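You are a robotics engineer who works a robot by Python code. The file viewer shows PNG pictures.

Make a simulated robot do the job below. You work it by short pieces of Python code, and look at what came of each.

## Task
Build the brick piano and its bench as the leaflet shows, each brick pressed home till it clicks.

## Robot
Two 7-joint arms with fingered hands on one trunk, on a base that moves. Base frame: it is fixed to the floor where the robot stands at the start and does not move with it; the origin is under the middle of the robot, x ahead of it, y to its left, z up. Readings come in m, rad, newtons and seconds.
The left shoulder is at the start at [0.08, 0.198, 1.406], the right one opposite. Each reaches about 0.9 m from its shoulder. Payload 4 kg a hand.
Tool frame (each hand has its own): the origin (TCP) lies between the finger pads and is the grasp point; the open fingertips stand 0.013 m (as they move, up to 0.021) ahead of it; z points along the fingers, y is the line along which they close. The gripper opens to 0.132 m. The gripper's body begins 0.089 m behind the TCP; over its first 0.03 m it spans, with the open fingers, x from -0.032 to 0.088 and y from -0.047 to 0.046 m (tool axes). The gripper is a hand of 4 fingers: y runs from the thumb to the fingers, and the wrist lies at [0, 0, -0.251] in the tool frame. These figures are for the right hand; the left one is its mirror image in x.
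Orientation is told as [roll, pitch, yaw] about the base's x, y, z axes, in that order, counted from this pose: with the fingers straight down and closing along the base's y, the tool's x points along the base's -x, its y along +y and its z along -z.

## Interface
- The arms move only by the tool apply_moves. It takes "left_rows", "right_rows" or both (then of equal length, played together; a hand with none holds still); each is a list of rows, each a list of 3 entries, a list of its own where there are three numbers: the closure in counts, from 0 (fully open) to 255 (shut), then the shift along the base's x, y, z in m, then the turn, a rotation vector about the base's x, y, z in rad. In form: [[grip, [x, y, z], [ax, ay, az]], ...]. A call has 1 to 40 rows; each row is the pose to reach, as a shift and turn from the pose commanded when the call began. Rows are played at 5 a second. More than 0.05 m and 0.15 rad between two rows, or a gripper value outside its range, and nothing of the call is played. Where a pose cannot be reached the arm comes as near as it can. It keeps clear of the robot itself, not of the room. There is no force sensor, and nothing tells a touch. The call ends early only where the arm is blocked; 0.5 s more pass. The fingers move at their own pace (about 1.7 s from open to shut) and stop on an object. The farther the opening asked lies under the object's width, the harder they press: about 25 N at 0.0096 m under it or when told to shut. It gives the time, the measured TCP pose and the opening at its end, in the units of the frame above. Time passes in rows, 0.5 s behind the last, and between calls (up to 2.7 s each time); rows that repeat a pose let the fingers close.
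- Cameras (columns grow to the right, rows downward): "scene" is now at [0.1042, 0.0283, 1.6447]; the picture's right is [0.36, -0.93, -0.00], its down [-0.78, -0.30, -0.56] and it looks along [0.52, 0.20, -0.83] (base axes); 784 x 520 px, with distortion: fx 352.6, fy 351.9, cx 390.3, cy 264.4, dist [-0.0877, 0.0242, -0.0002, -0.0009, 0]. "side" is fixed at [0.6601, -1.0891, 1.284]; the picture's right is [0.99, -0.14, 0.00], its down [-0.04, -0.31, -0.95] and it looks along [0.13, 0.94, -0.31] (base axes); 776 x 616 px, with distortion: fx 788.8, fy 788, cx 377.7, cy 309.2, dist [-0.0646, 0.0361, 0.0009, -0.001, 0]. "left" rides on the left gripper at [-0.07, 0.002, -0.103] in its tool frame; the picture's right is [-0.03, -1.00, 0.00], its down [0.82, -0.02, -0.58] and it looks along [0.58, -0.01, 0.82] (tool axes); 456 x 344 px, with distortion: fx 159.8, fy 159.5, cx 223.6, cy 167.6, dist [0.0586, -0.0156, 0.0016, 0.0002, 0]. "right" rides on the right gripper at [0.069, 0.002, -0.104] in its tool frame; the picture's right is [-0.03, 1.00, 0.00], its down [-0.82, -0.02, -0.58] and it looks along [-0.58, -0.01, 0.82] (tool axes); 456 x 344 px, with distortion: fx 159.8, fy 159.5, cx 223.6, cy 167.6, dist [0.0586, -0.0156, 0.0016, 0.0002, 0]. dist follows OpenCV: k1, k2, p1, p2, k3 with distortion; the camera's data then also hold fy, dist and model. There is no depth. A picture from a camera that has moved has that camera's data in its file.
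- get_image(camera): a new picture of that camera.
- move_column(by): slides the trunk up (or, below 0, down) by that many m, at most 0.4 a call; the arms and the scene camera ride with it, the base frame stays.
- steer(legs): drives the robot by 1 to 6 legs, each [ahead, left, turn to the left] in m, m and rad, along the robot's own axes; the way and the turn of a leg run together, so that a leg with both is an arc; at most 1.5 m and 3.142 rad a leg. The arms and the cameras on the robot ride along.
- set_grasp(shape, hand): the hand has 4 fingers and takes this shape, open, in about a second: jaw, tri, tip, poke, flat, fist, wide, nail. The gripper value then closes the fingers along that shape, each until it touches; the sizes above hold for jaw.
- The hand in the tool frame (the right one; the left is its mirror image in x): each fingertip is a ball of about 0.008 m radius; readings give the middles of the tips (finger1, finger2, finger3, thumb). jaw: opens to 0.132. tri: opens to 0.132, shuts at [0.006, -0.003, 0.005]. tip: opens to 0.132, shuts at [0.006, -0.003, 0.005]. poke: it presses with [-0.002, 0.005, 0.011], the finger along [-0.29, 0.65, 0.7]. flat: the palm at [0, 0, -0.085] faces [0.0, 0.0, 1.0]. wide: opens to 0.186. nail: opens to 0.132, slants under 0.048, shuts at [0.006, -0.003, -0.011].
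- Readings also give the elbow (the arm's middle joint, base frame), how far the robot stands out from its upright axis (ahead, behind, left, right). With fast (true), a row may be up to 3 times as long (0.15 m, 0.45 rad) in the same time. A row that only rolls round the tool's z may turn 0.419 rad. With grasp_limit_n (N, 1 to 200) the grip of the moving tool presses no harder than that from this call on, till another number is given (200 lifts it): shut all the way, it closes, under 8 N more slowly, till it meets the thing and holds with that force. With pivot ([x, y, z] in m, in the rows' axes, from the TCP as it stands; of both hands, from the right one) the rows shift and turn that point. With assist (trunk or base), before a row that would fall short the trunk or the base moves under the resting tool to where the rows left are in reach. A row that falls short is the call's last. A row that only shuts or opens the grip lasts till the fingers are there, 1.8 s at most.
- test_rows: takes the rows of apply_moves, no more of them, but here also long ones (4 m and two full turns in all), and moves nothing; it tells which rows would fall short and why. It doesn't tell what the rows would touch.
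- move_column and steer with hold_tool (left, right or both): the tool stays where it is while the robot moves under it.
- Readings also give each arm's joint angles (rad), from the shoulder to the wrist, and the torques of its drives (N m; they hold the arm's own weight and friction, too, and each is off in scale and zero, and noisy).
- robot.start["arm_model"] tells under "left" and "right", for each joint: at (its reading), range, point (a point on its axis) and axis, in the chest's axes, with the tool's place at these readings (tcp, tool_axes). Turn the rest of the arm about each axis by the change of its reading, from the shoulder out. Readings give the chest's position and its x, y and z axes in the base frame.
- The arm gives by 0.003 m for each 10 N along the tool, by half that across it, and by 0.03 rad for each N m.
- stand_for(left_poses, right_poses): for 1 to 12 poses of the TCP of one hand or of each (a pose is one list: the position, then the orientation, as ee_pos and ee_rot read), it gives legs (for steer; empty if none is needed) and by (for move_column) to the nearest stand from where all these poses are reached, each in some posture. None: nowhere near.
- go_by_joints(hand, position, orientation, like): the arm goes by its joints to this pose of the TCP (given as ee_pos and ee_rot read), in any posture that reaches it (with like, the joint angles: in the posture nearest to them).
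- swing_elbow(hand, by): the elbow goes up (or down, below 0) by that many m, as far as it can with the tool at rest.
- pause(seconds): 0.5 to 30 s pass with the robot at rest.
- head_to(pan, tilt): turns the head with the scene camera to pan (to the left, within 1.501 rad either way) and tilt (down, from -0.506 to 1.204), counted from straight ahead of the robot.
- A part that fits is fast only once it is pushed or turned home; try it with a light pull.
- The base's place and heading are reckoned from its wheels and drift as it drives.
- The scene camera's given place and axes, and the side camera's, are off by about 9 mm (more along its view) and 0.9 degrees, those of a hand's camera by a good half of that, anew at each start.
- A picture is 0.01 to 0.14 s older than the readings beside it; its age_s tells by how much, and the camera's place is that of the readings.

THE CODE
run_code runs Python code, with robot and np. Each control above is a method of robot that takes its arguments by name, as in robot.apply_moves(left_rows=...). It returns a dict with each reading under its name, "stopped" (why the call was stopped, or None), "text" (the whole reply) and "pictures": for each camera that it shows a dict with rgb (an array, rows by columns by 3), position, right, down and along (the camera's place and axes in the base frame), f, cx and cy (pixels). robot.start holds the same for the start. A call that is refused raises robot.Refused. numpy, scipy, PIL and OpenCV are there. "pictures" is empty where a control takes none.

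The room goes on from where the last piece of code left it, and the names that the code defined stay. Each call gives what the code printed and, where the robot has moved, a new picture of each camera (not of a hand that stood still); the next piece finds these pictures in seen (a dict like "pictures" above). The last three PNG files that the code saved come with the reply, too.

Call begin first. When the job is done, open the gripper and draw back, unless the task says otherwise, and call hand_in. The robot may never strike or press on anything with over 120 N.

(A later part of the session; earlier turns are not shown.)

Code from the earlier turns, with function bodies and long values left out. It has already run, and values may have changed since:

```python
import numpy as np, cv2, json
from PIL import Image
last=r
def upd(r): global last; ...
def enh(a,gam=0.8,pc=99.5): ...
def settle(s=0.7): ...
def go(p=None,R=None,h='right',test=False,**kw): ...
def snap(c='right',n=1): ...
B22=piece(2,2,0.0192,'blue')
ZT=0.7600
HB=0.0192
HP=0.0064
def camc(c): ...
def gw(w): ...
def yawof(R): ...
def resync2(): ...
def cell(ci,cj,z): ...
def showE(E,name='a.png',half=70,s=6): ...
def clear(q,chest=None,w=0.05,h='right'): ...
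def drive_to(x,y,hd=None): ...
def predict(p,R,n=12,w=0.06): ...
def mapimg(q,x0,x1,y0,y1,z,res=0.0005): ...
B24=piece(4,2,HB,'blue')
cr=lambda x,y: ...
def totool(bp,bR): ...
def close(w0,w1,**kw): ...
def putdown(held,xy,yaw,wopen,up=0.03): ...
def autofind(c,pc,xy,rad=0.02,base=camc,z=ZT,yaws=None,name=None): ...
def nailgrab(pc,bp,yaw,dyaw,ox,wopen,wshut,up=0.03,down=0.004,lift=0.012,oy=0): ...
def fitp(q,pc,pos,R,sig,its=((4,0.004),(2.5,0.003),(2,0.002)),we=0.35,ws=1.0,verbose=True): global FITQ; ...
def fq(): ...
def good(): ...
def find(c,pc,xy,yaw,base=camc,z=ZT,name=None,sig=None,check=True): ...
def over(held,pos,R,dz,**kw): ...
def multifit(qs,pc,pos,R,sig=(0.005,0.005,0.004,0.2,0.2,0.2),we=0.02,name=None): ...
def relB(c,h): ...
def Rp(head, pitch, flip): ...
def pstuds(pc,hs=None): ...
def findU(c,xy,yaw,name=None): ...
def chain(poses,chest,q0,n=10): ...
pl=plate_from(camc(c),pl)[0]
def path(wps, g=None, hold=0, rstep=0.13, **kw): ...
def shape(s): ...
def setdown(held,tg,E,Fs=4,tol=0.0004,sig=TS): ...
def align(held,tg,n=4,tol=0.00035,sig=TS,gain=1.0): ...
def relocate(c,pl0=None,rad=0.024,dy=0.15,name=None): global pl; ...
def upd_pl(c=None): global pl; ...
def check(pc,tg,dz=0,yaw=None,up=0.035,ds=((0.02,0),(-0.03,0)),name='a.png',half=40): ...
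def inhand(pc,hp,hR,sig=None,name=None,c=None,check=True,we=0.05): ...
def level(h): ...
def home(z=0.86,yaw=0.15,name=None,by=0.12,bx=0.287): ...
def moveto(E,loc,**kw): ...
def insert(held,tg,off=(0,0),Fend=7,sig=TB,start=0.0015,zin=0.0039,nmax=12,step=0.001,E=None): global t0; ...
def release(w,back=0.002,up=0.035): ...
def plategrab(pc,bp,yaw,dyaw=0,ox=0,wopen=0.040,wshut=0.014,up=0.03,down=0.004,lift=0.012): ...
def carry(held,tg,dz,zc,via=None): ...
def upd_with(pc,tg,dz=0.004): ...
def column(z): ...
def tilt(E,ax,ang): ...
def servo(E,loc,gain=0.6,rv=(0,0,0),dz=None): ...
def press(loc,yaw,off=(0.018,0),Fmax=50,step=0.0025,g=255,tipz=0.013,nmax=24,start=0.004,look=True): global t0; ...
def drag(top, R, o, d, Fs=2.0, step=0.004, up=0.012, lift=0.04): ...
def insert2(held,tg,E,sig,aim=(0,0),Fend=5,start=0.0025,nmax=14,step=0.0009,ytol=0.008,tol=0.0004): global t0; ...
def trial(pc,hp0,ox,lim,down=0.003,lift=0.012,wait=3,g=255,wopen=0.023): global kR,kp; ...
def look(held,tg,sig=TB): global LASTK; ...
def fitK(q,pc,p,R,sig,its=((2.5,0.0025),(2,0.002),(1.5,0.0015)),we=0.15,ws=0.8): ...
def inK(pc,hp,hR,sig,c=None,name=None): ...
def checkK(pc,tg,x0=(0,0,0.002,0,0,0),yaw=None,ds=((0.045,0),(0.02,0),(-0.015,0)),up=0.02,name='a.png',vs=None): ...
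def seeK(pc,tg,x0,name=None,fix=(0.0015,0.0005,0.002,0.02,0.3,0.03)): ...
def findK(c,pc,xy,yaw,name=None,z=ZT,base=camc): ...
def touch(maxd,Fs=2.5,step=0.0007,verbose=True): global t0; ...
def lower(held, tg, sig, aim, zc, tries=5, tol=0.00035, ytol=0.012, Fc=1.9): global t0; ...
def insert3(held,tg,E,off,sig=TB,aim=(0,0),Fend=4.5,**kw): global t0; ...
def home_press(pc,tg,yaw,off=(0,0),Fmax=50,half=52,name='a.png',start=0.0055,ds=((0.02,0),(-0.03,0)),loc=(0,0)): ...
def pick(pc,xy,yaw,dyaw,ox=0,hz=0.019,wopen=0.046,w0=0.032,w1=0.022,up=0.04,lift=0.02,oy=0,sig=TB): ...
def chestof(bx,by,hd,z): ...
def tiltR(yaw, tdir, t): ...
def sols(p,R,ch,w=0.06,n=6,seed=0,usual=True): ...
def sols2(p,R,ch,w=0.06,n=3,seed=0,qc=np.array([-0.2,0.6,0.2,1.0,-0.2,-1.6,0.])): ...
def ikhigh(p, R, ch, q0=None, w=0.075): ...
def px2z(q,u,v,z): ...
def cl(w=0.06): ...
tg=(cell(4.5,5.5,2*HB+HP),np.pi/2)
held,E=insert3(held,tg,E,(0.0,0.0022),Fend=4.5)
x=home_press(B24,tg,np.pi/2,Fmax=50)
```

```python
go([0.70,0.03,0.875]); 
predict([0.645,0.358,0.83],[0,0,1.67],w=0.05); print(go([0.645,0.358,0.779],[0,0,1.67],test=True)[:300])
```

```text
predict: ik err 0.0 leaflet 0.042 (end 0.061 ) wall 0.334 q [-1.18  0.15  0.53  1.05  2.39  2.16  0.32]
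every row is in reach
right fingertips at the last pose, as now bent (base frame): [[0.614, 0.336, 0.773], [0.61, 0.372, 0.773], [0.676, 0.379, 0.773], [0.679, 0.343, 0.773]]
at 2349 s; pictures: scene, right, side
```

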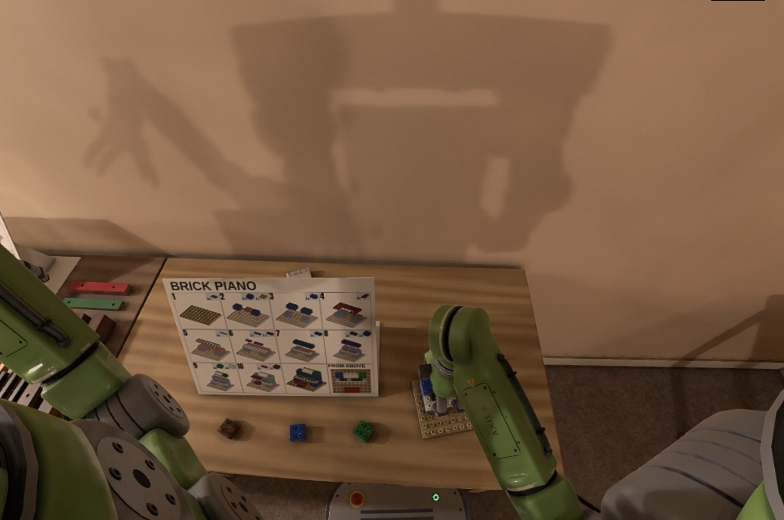

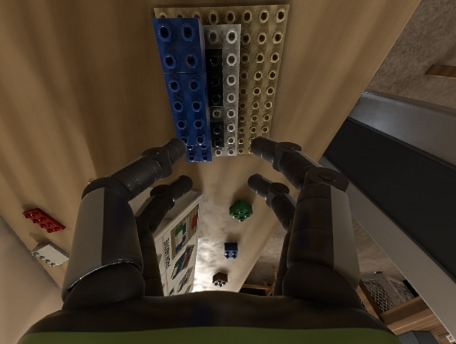

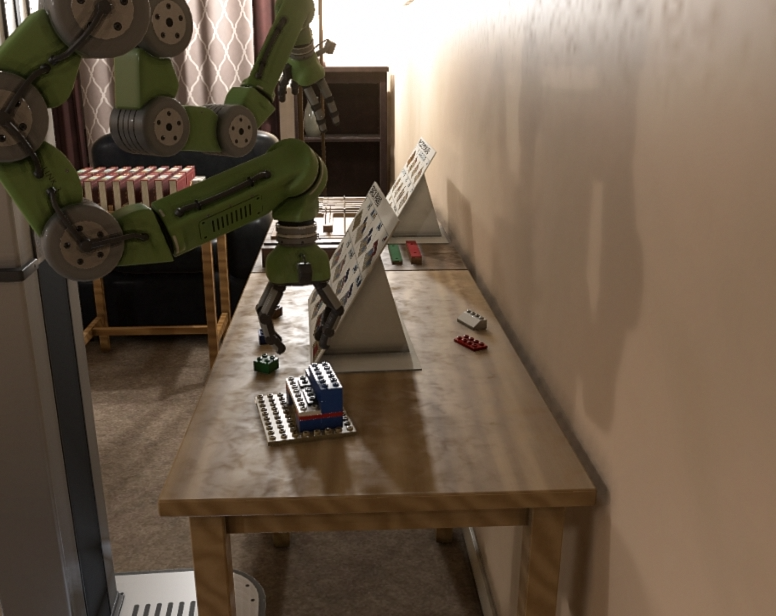

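```python
go([0.655,0.15,0.86],[0,0,1.67]); go([0.645,0.345,0.825]); settle(0.5); cl()
bp,bR=autofind(snap(n=2),B22,(0.645,0.335),0.025,yaws=np.arange(1.2,2.2,0.025))
held=pick(B22,bp[:2],yawof(bR),0,ox=0.018,hz=0.02,wopen=0.044,w0=0.032,w1=0.022)
```

```text
clear [0.054 0.411] q [-1.17  0.1   0.53  1.12  2.38  2.18  0.3 ] chest [0.3881, 0.127, 1.3381] elbow [0.5238, 0.0603, 1.0612]
  auto score 0.45
  found [0.6412 0.3353 0.76  ] 1.6604 studs 4/4 rms 0.05
resync [-0.3  2.3 -0.3] [0.7 3.1 2.6]
  found [0.6407 0.337  0.76  ] 1.6604 studs 4/4 rms 0.06
  found [0.6415 0.3381 0.76  ] 1.6611 studs 4/4 rms 0.16
  inhand [18.59  0.26 19.1 ] [ 0.  -0.  -1.6] w 0.0437 studs 4/4 rms 0.08 t 2357.3
  inhand [18.37  0.07 19.55] [ 0.  -0.  -2.9] w 0.0437 studs 4/4 rms 0.07 t 2358.3
  inhand [17.74  0.47 19.85] [  4.3 -23.1   4.3] w 0.023 studs 4/4 rms 0.04 t 2362.6
at 2363 s; pictures: scene, right, side, a.png
```

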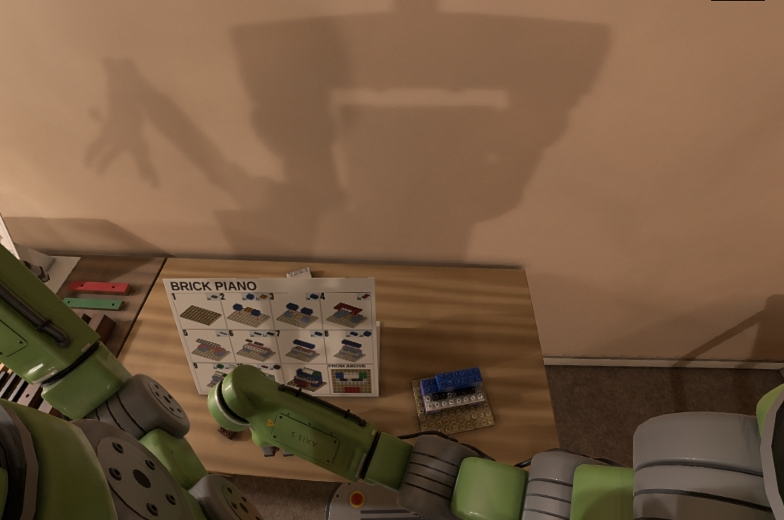

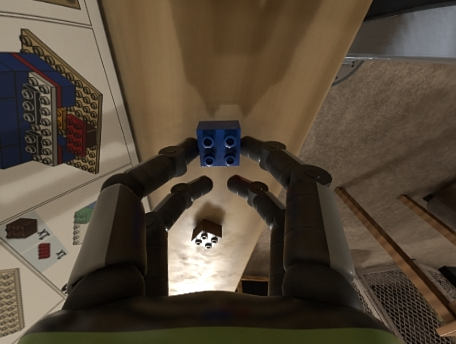

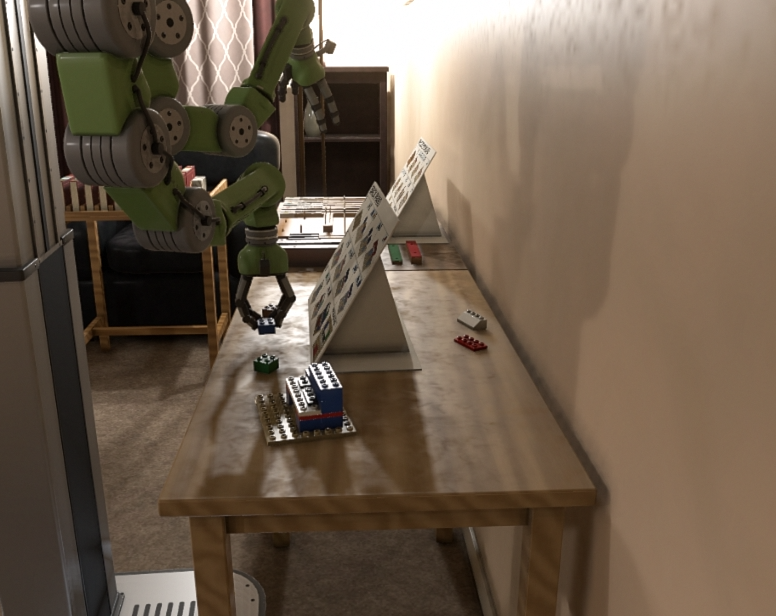

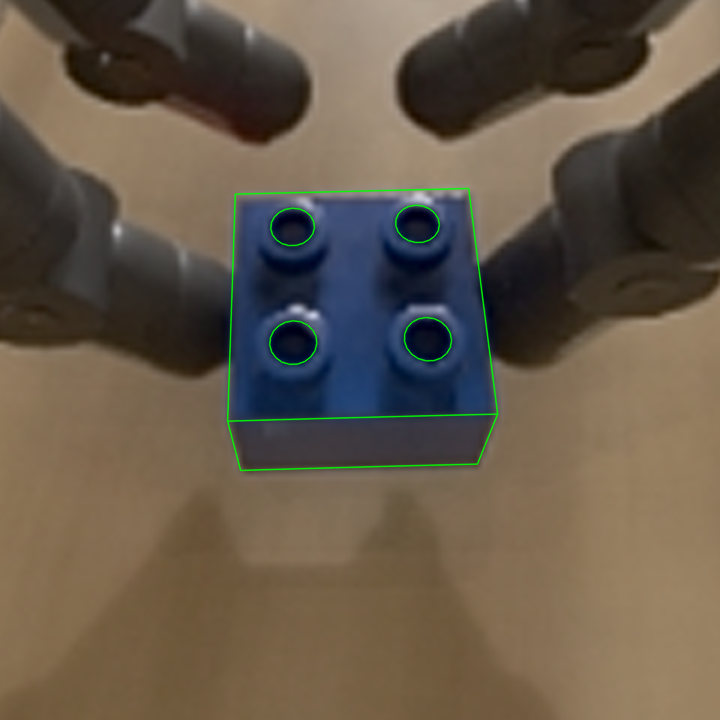

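```python
tg=(cell(1.5,5.5,2*HB+HP),np.pi/2)
go([0.645,0.345,0.83]); go([0.655,0.12,0.875])
carry(level(held),tg,0.028,0.875); cl(0.03)
upd_with(B22,tg,0.028)
held,E=look(held,tg)
held,E=insert3(held,tg,E,(0.0,0.0022),Fend=3.0); showE(E,'a.png')
```

```text
clear [0.059 0.312] q [-0.5  -0.61  0.92  1.56  2.24  2.38 -0.53] chest [0.3869, 0.1255, 1.3433] elbow [0.4557, -0.08, 1.0565]
  plate shift [-0.1  0.8 -0.4] 3.9 28 0.1
  e [ 0.6  -1.68 28.43] r [  5.  -3. -11.] hp [18.4  0.1 19.8] studs 4/4 rms 0.08 | n 28 0.1 t-c [0.  0.  0.3]
   F -0.4  e [1.08 1.81 5.49] r [15.  3. -7.] hp [18.4  0.2 19.5] studs 4/4 rms 0.08 | n 25 0.15 t-c [ 1.3 -0.4 -0.5]
  e [-0.26  0.81  6.74] r [16.  3.  4.] hp [18.4  0.3 19.1] studs 4/4 rms 0.09 | n 24 0.11 t-c [ 1.   0.4 -0.2]
  e [-0.34 -0.13  6.08] r [16.  3.  6.] hp [18.2  0.3 19.2] studs 4/4 rms 0.07 | n 24 0.12 t-c [ 0.8 -0.2 -0.3]
   F -0.6  e [ 0.29 -0.24  6.04] r [23.  2. -4.] hp [18.2  0.3 19.1] studs 4/4 rms 0.08 | n 24 0.14 t-c [ 1.4 -0.4  0.4]
   F -0.5  e [ 0.06 -0.22  4.89] r [16.  3. -0.] hp [18.2  0.2 19.2] studs 4/4 rms 0.05 | n 24 0.13 t-c [ 1.3 -0.5  0.3]
   F  0.9  e [-0.08  0.44  3.69] r [9. 5. 2.] hp [18.2  0.3 19.2] studs 4/4 rms 0.04 | n 24 0.13 t-c [ 1.2  0.1 -0.1]
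   F  1.8  e [-0.01  0.47  3.64] r [11.  2.  1.] hp [18.1  0.2 19.2] studs 4/4 rms 0.08 | n 24 0.12 t-c [1.1 0.2 0.8]
   F  3.6  e [-0.05  0.54  3.58] r [18.  5. -1.] hp [18.   0.3 18.9] studs 4/4 rms 0.08 | n 24 0.15 t-c [1.  0.4 1.3]
at 2379 s; pictures: scene, right, side, a.png
```

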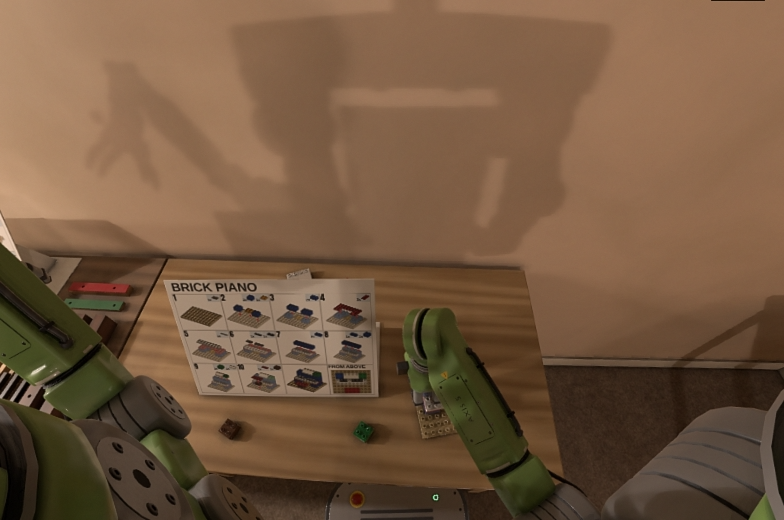

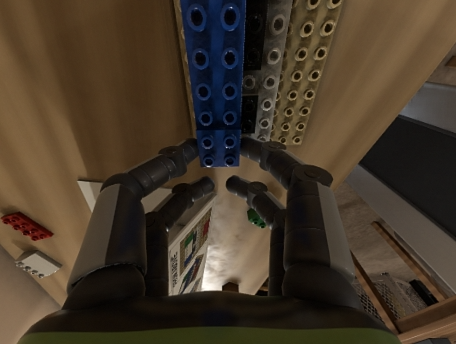

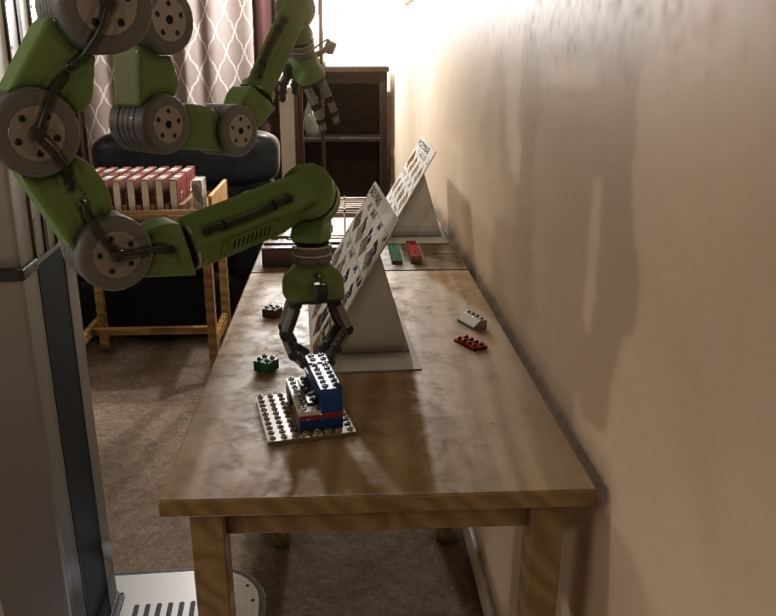

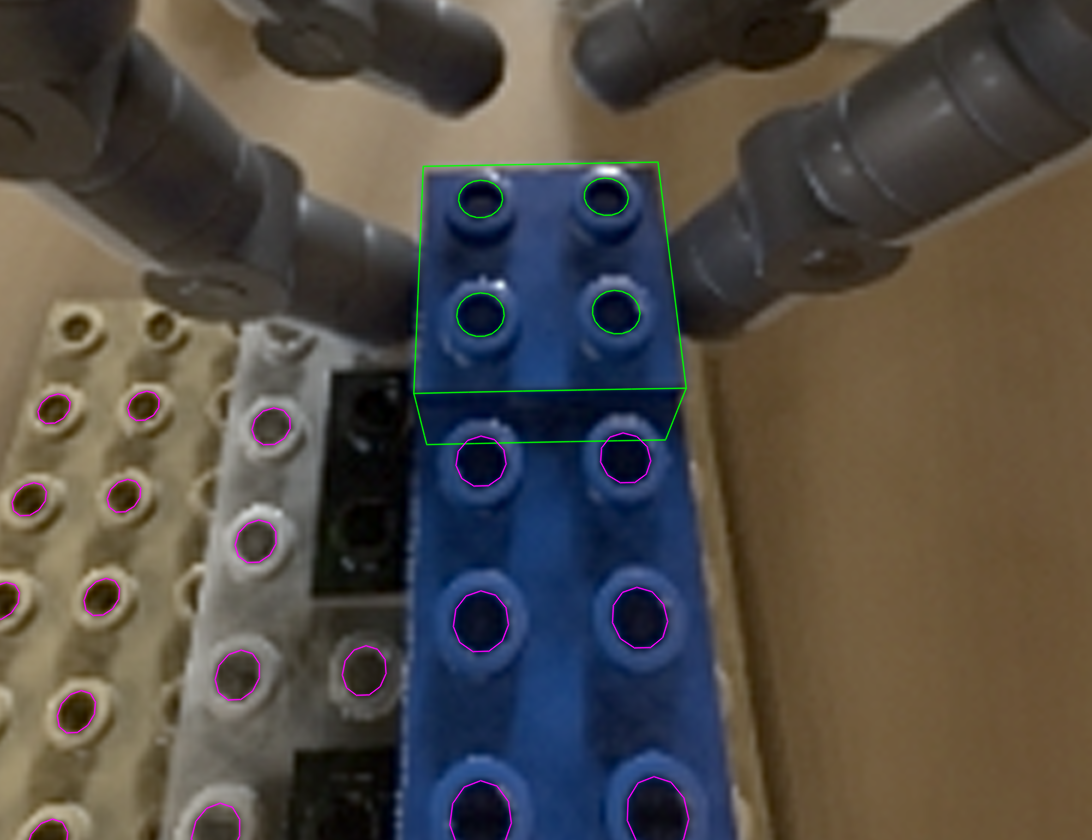

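```python
release(0.042,back=0.001,up=0.04); upd_with(B22,tg,0.0035)
x=check(B22,tg,0.0035,half=40,name='b.png',ds=((0.0,0),(-0.04,0)))
assert np.abs(x[:2]).max()<0.0008 and x[2]<0.0043 and np.abs(x[3:]).max()<0.03
x=home_press(B22,tg,np.pi/2,off=(0.018,0),Fmax=38,half=40,ds=((0.0,0),(-0.04,0)))
```

```text
plate shift [-0.5  0.6  0.4] 4.1 30 0.09
INSPECT mm [-0.15  0.96  2.59] top [0.16 0.68] mrad [11.7 13.   0.4] [(70, 4), (59, 4)] 0.039 loc [(29, 0.13), (36, 0.1)]
Traceback (most recent call last):
  File "code195", line 3, in <module>
    assert np.abs(x[:2]).max()<0.0008 and x[2]<0.0043 and np.abs(x[3:]).max()<0.03
           ^^^^^^^^^^^^^^^^^^^^^^^^^^^^^^^^^^^^^^^^^^^^^^^^^^^^^^^^^^^^^^^^^^^^^^^
AssertionError
at 2385 s; pictures: scene, right, side, b.png
```

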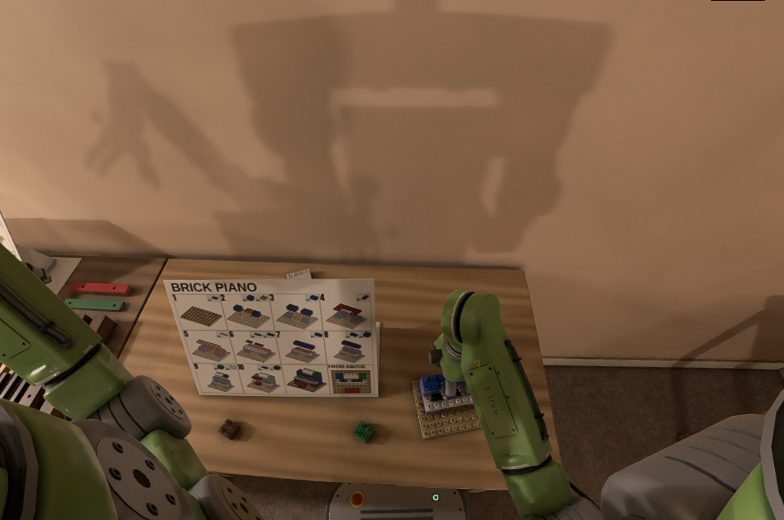

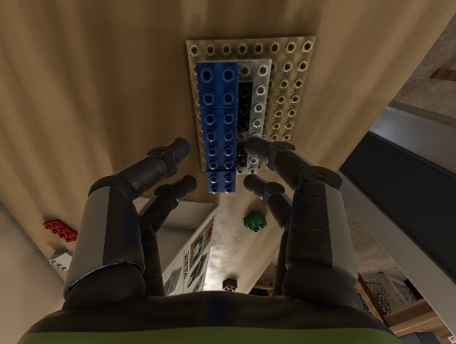

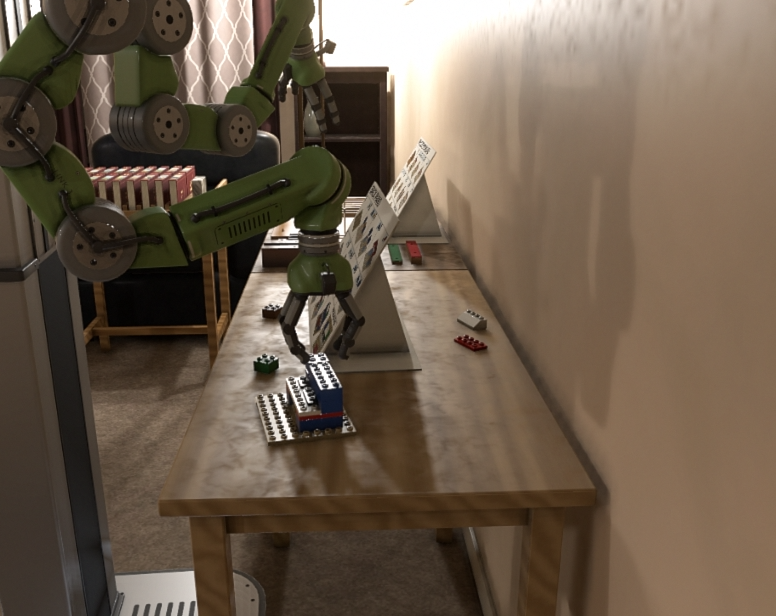

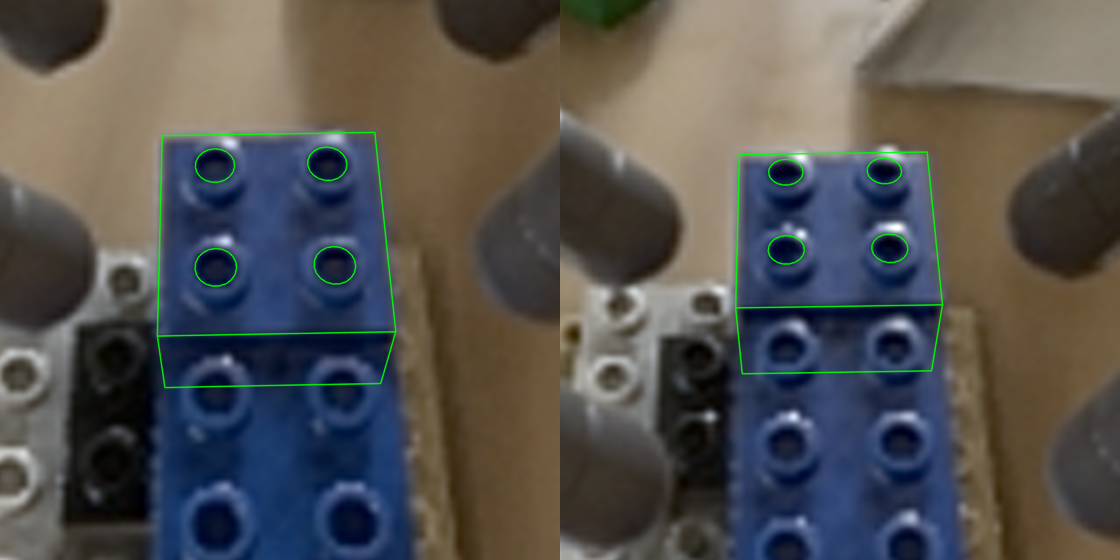

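```python
x=check(B22,tg,0.0035,half=40,name='b.png',yaw=pl[3],ds=((0.03,0),(-0.01,0)))
assert np.abs(x[1])<0.0006 and np.abs(x[0])<0.001 and x[2]<0.0043 and np.abs(x[3:]).max()<0.03
x=home_press(B22,tg,np.pi/2,off=(0.018,0),Fmax=38,half=40,ds=((0.03,0),(-0.02,0)))
```

```text
INSPECT mm [-0.78  0.1   4.8 ] top [-0.37  0.06] mrad [ 1.7 17.6 -0.2] [(99, 4), (70, 4)] 0.039 loc [(45, 0.17), (45, 0.12)]
Traceback (most recent call last):
  File "code196", line 2, in <module>
    assert np.abs(x[1])<0.0006 and np.abs(x[0])<0.001 and x[2]<0.0043 and np.abs(x[3:]).max()<0.03
           ^^^^^^^^^^^^^^^^^^^^^^^^^^^^^^^^^^^^^^^^^^^^^^^^^^^^^^^^^^^^^^^^^^^^^^^^^^^^^^^^^^^^^^^
AssertionError
at 2390 s; pictures: scene, right, side, b.png
```

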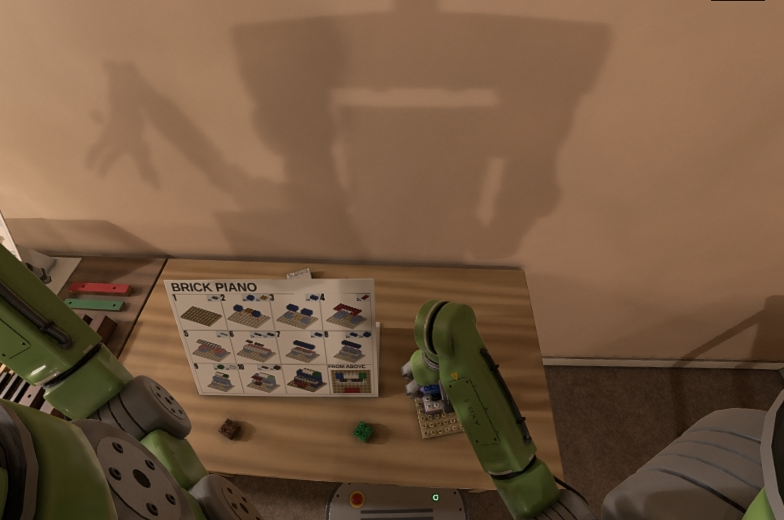

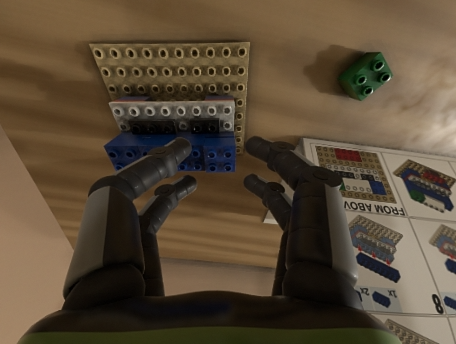

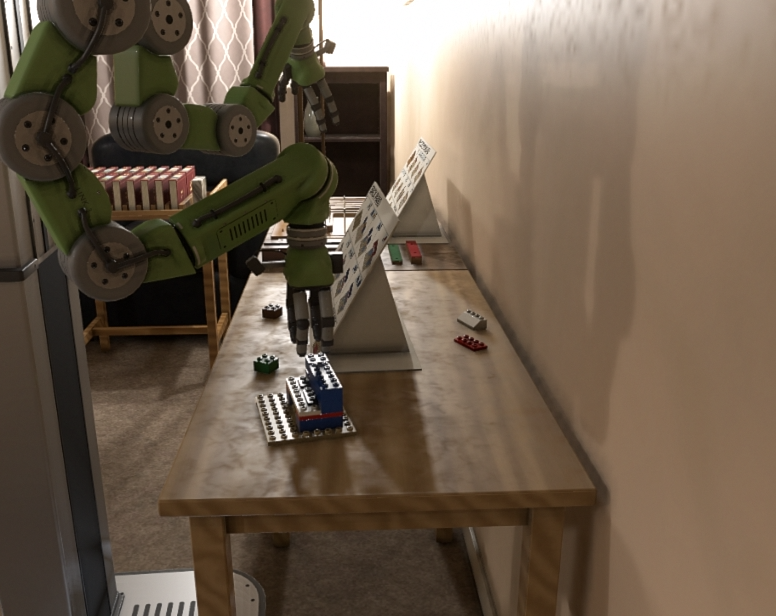

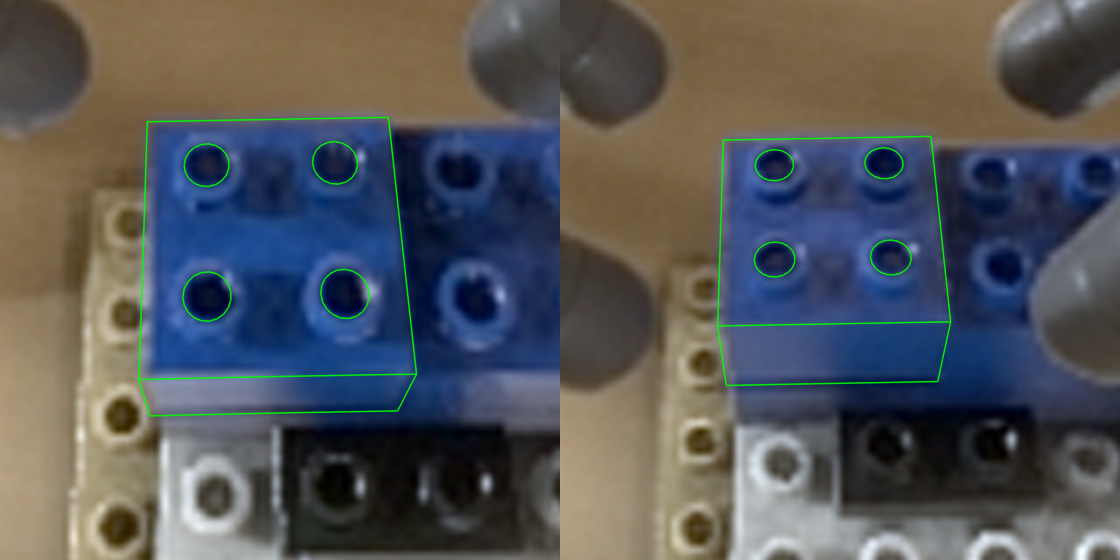

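```python
x=home_press(B22,tg,np.pi/2,off=(0.018,0),Fmax=38,half=40,ds=((0.03,0),(-0.02,0)))
```

```text
press offset [-0.   0.3  9.8] 31 0.29
 (4N 4.2|0.5,-0.1) (11N 3.5|0.8,0.1) (12N 1.9|1.2,1.6) (16N 0.6|1.4,1.1) (23N -0.1|1.6,0.6) (29N -0.3|1.9,0.6) (34N -0.6|2.2,0.7) (40N -0.8|2.4,0.7)
  plate shift [0.4 0.5 0.7] 0.5 35 0.1
INSPECT mm [-0.16  0.38  0.11] top [-0.    0.01] mrad [15.8  6.7  1.5] [(82, 4), (62, 4)] 0.019 loc [(27, 0.1), (36, 0.12)]
at 2413 s; pictures: scene, right, side, a.png
```

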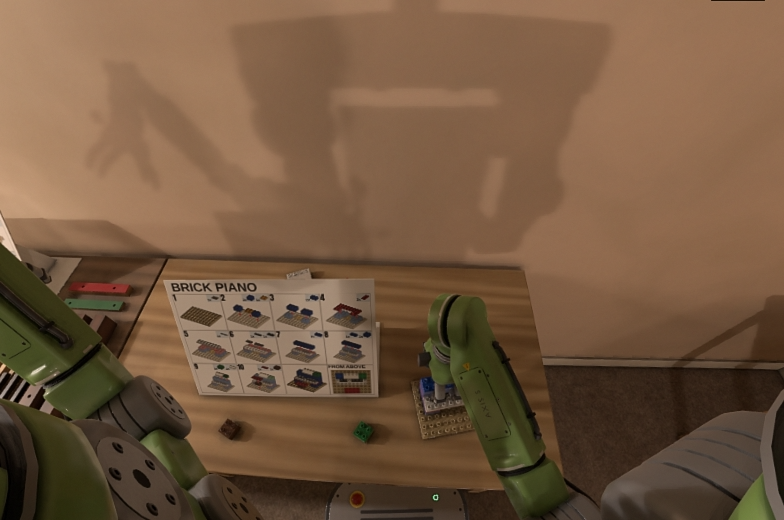

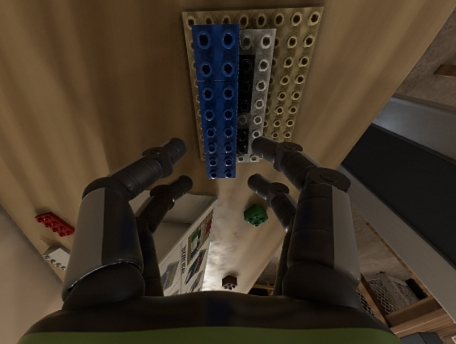

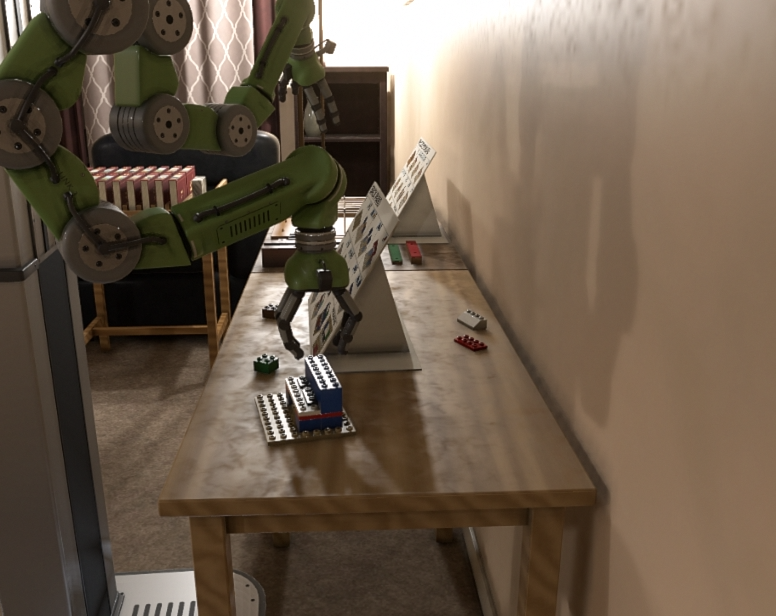

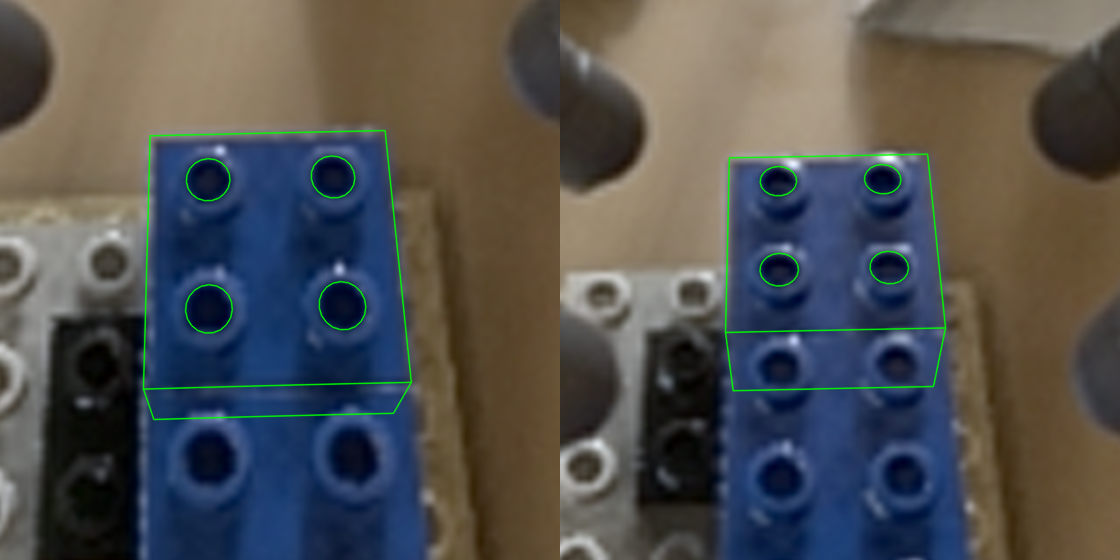

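```python
go([0.76,0.0,0.90],[0,0,0.31]); column(1.424)
predict([0.82,-0.02,1.10],[0,0,0.31]); txt=go([0.82,-0.02,1.10],[0,0,0.31],test=True); print(txt[:300])
if 'short' not in txt:
    go([0.82,-0.02,1.10],[0,0,0.31]); cl(); print(last['trunk travel left (down, up)'])
    drive_to(0.386,0.45,0); cl()
```

```text
chest [0.3874, 0.1265, 1.4191]
  predict: ik err 0.0083 leaflet 0.121 (end 0.144 ) wall 0.218 q [-0.15 -0.6   1.64  1.04  1.86  2.84  0.13]
right hand would fall short: row 4 (row 4: joint 3, 6 at its end (1 is at the shoulder); short by 0.008 m and 0.0 rad; no clear posture reaches the last pose from here; it does with the base -0.071 m ahead and 0.071 to the left; it does with the tool turned by [-0.244, -0.087, 0.0] rad about the bas
at 2418 s; pictures: scene, right, left, side
```

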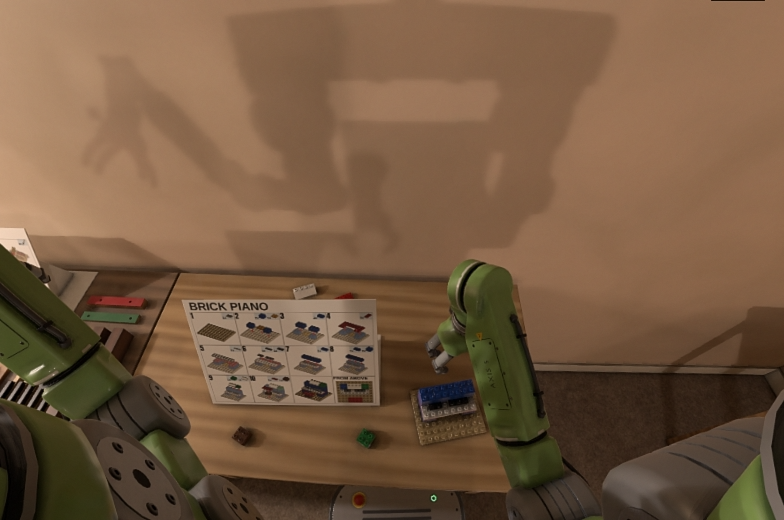

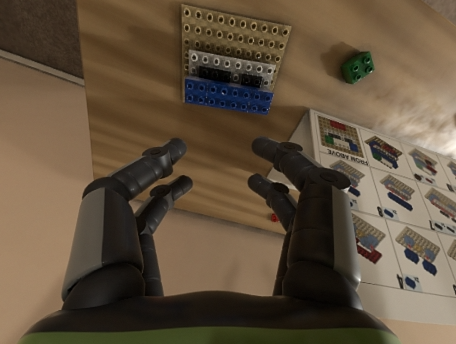

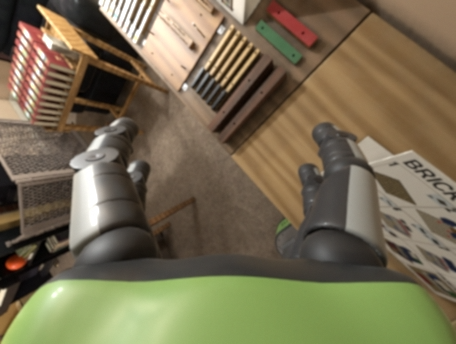

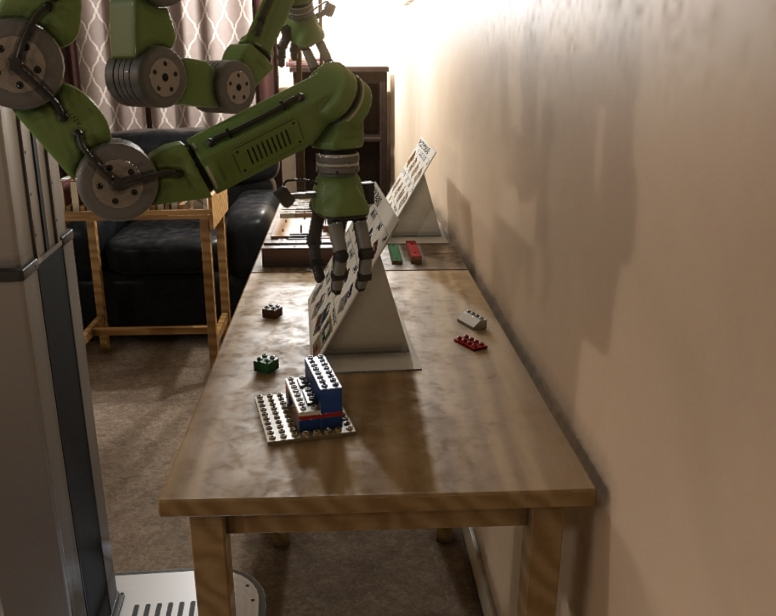

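```python
Rh=tiltR(0.31,np.pi,0.22); ph=[0.89,-0.0,1.10]
predict(ph,Rh); txt=go(ph,Rh,test=True); print(txt[:300])
if 'short' not in txt:
    go(ph,Rh); cl(); print(last['trunk travel left (down, up)'])
    q=np.array(last['right_joint angles']); z=last['chest position'][2]
    cs=[clear(q,chestof(0.386,y,0,z))[0] for y in np.arange(0.12,0.46,0.03)]+[clear(q,chestof(x,0.45,0,z))[0] for x in np.arange(0.39,0.50,0.02)]; print(np.round(cs,3))
    assert min(cs)>0.035
    drive_to(0.386,0.45,0); cl()
```

```text
predict: ik err 0.0 leaflet 0.103 (end 0.126 ) wall 0.159 q [-0.19 -0.25  1.18  1.31  1.93  2.72  0.26]
every row is in reach
right fingertips at the last pose, as now bent (base frame): [[0.866, 0.026, 1.09], [0.899, 0.037, 1.097], [0.919, -0.026, 1.102], [0.886, -0.037, 1.094]]
  clear [0.127 0.158] q [-0.2  -0.26  1.17  1.3   1.97  2.67  0.31] chest [0.3885, 0.1263, 1.4291] elbow [0.5746, -0.0514, 1.192]
[-0.83, 0.01]
[0.132 0.11  0.087 0.068 0.058 0.057 0.057 0.057 0.057 0.058 0.058 0.058 0.057 0.06  0.068 0.079 0.093 0.108]
base [0.3893, 0.4515, -0.005] R [0.8918, 0.3275, 1.1004] L [0.7458, 1.0609, 1.2477]
  clear [0.056 0.19 ] q [-0.2  -0.26  1.17  1.31  1.98  2.66  0.31] chest [0.3878, 0.4536, 1.4286] elbow [0.5742, 0.2753, 1.1933]
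at 2423 s; pictures: scene, right, left, side
```

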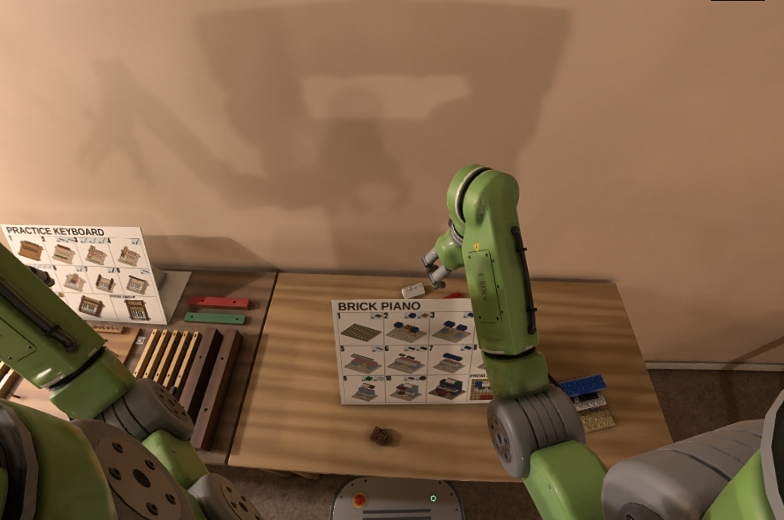

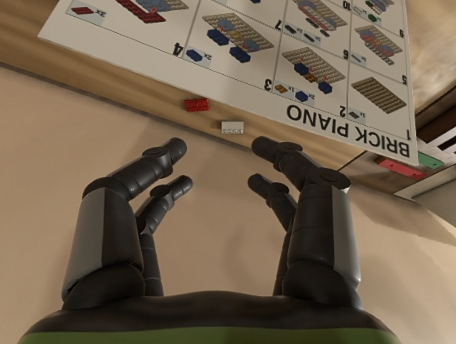

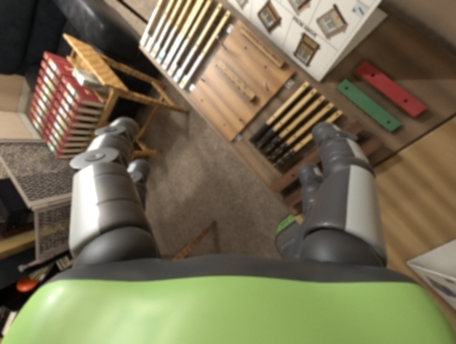

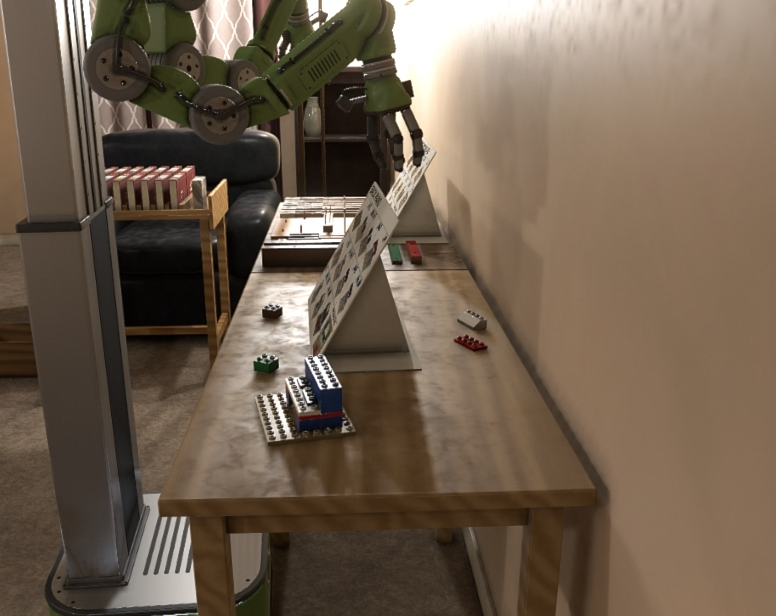

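```python
r=robot.head_to(pan=0.35,tilt=1.2); upd(r); s=robot.get_image(camera='scene')['pictures']['scene']
print({k:v for k,v in s.items() if k!='rgb'})
Image.fromarray(cv2.resize(enh(s['rgb'].astype(np.float32)) if False else np.clip(s['rgb']*1.7,0,255).astype(np.uint8),None,fx=2,fy=2,interpolation=cv2.INTER_CUBIC)).save('a.png')
```

```text
{'position': array([0.4758, 0.4737, 1.652 ]), 'right': array([ 0.3387, -0.9409,  0.0003]), 'down': array([-0.877 , -0.3158, -0.3621]), 'along': array([ 0.3408,  0.1224, -0.9321]), 'f': 352.6, 'cx': 390.3, 'cy': 264.4, 'fy': 351.9, 'dist': array([-0.0877,  0.0242, -0.0002, -0.0009,  0.    ]), 'model': 'radial', 'age_s': 0.051}
at 2425 s; pictures: scene, side, a.png
```

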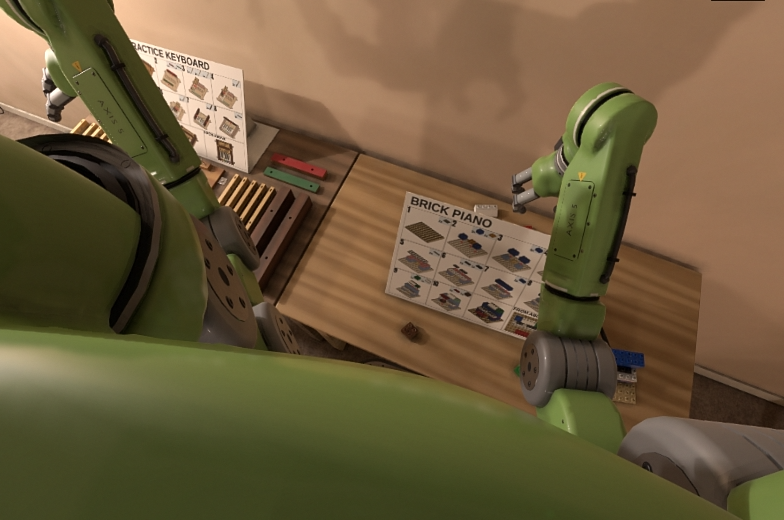

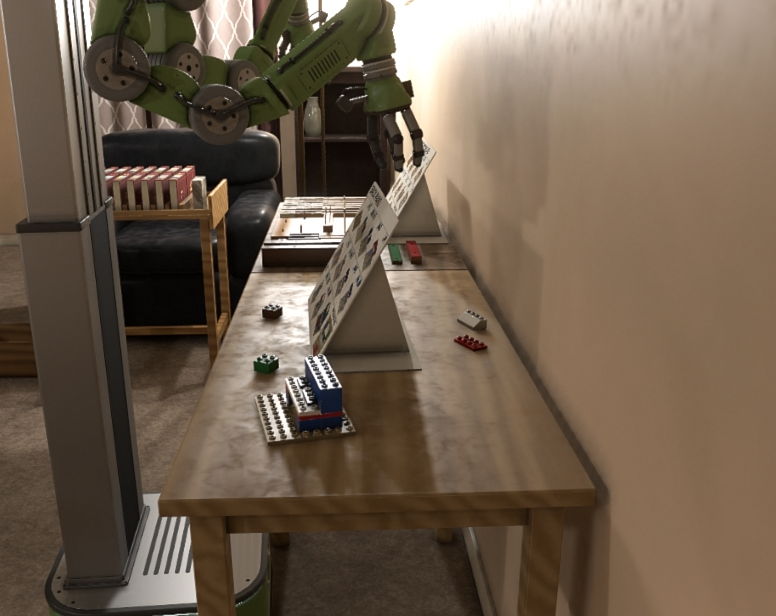

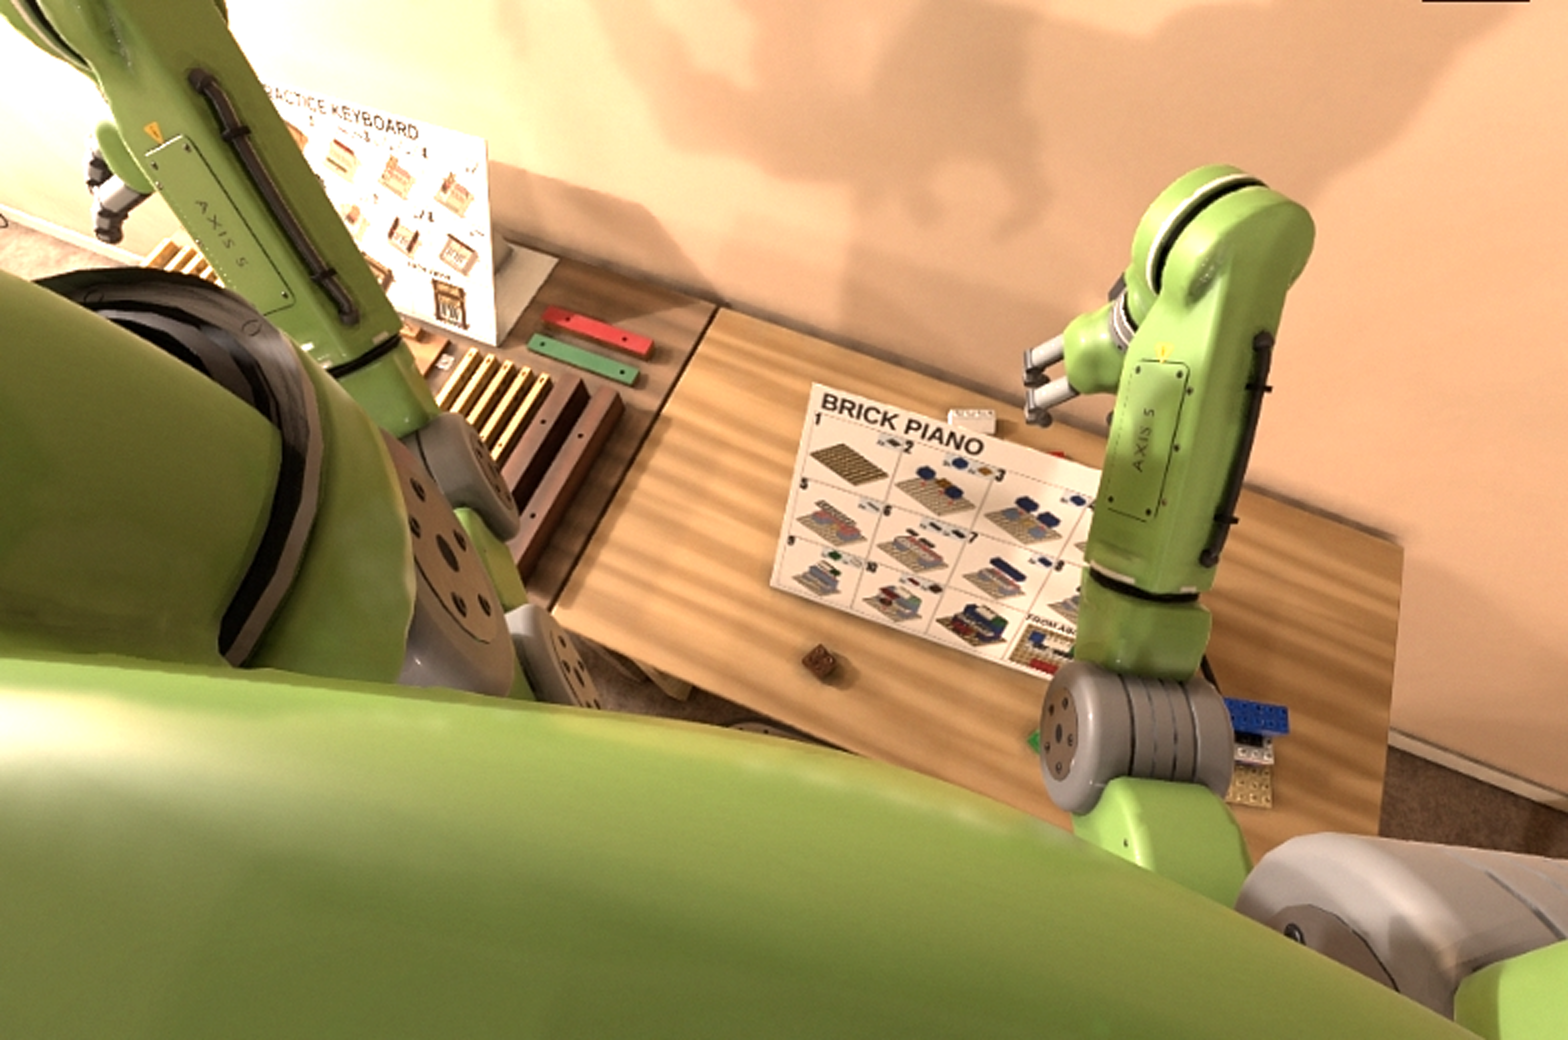

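```python
upd(robot.head_to(pan=0.0,tilt=0.95)); drive_to(0.49,0.45,0); cl(0.075)
R1=tiltR(0.31,np.pi,0.08); p1=[1.025,0.375,1.03]; out=predict(p1,R1,w=0.075); assert out[:,1:].min()>0.03
go(p1,R1,g=gw(0.075),step=0.025); cl(0.075)
p2=[1.03,0.378,0.90]; out=predict(p2,R1,w=0.075); assert out[:,1:].min()>0.03
go(p2,R1,step=0.02); resync2(); cl(0.075)
c=snap(n=2); Image.fromarray(mapimg(camc(c),0.86,1.16,0.2,0.55,ZT)).save('a.png')
```

```text
base [0.4864, 0.4479, -0.002] R [0.9924, 0.3256, 1.0987] L [0.8447, 1.0608, 1.2474]
  clear [0.101 0.085] q [-0.2  -0.26  1.17  1.31  1.98  2.66  0.31] chest [0.4905, 0.4516, 1.4295] elbow [0.6747, 0.2729, 1.19]
  predict: ik err 0.0 leaflet 0.097 (end 0.103 ) wall 0.054 q [-0.27  0.05  0.83  1.13  2.13  2.51  0.53]
  clear [0.104 0.054] q [-0.27  0.04  0.87  1.1   2.14  2.49  0.55] chest [0.49, 0.4516, 1.4313] elbow [0.7205, 0.2968, 1.1883]
  predict: ik err 0.0 leaflet 0.047 (end 0.049 ) wall 0.049 q [-0.28  0.14  0.48  1.06  2.47  1.97  0.89]
resync [0.5 0.7 2.6] [-0.9 -2.2  1.9]
  clear [0.048 0.05 ] q [-0.28  0.15  0.47  1.08  2.46  1.98  0.88] chest [0.4897, 0.4515, 1.4313] elbow [0.7138, 0.2957, 1.1509]
at 2433 s; pictures: scene, right, left, side, a.png
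```

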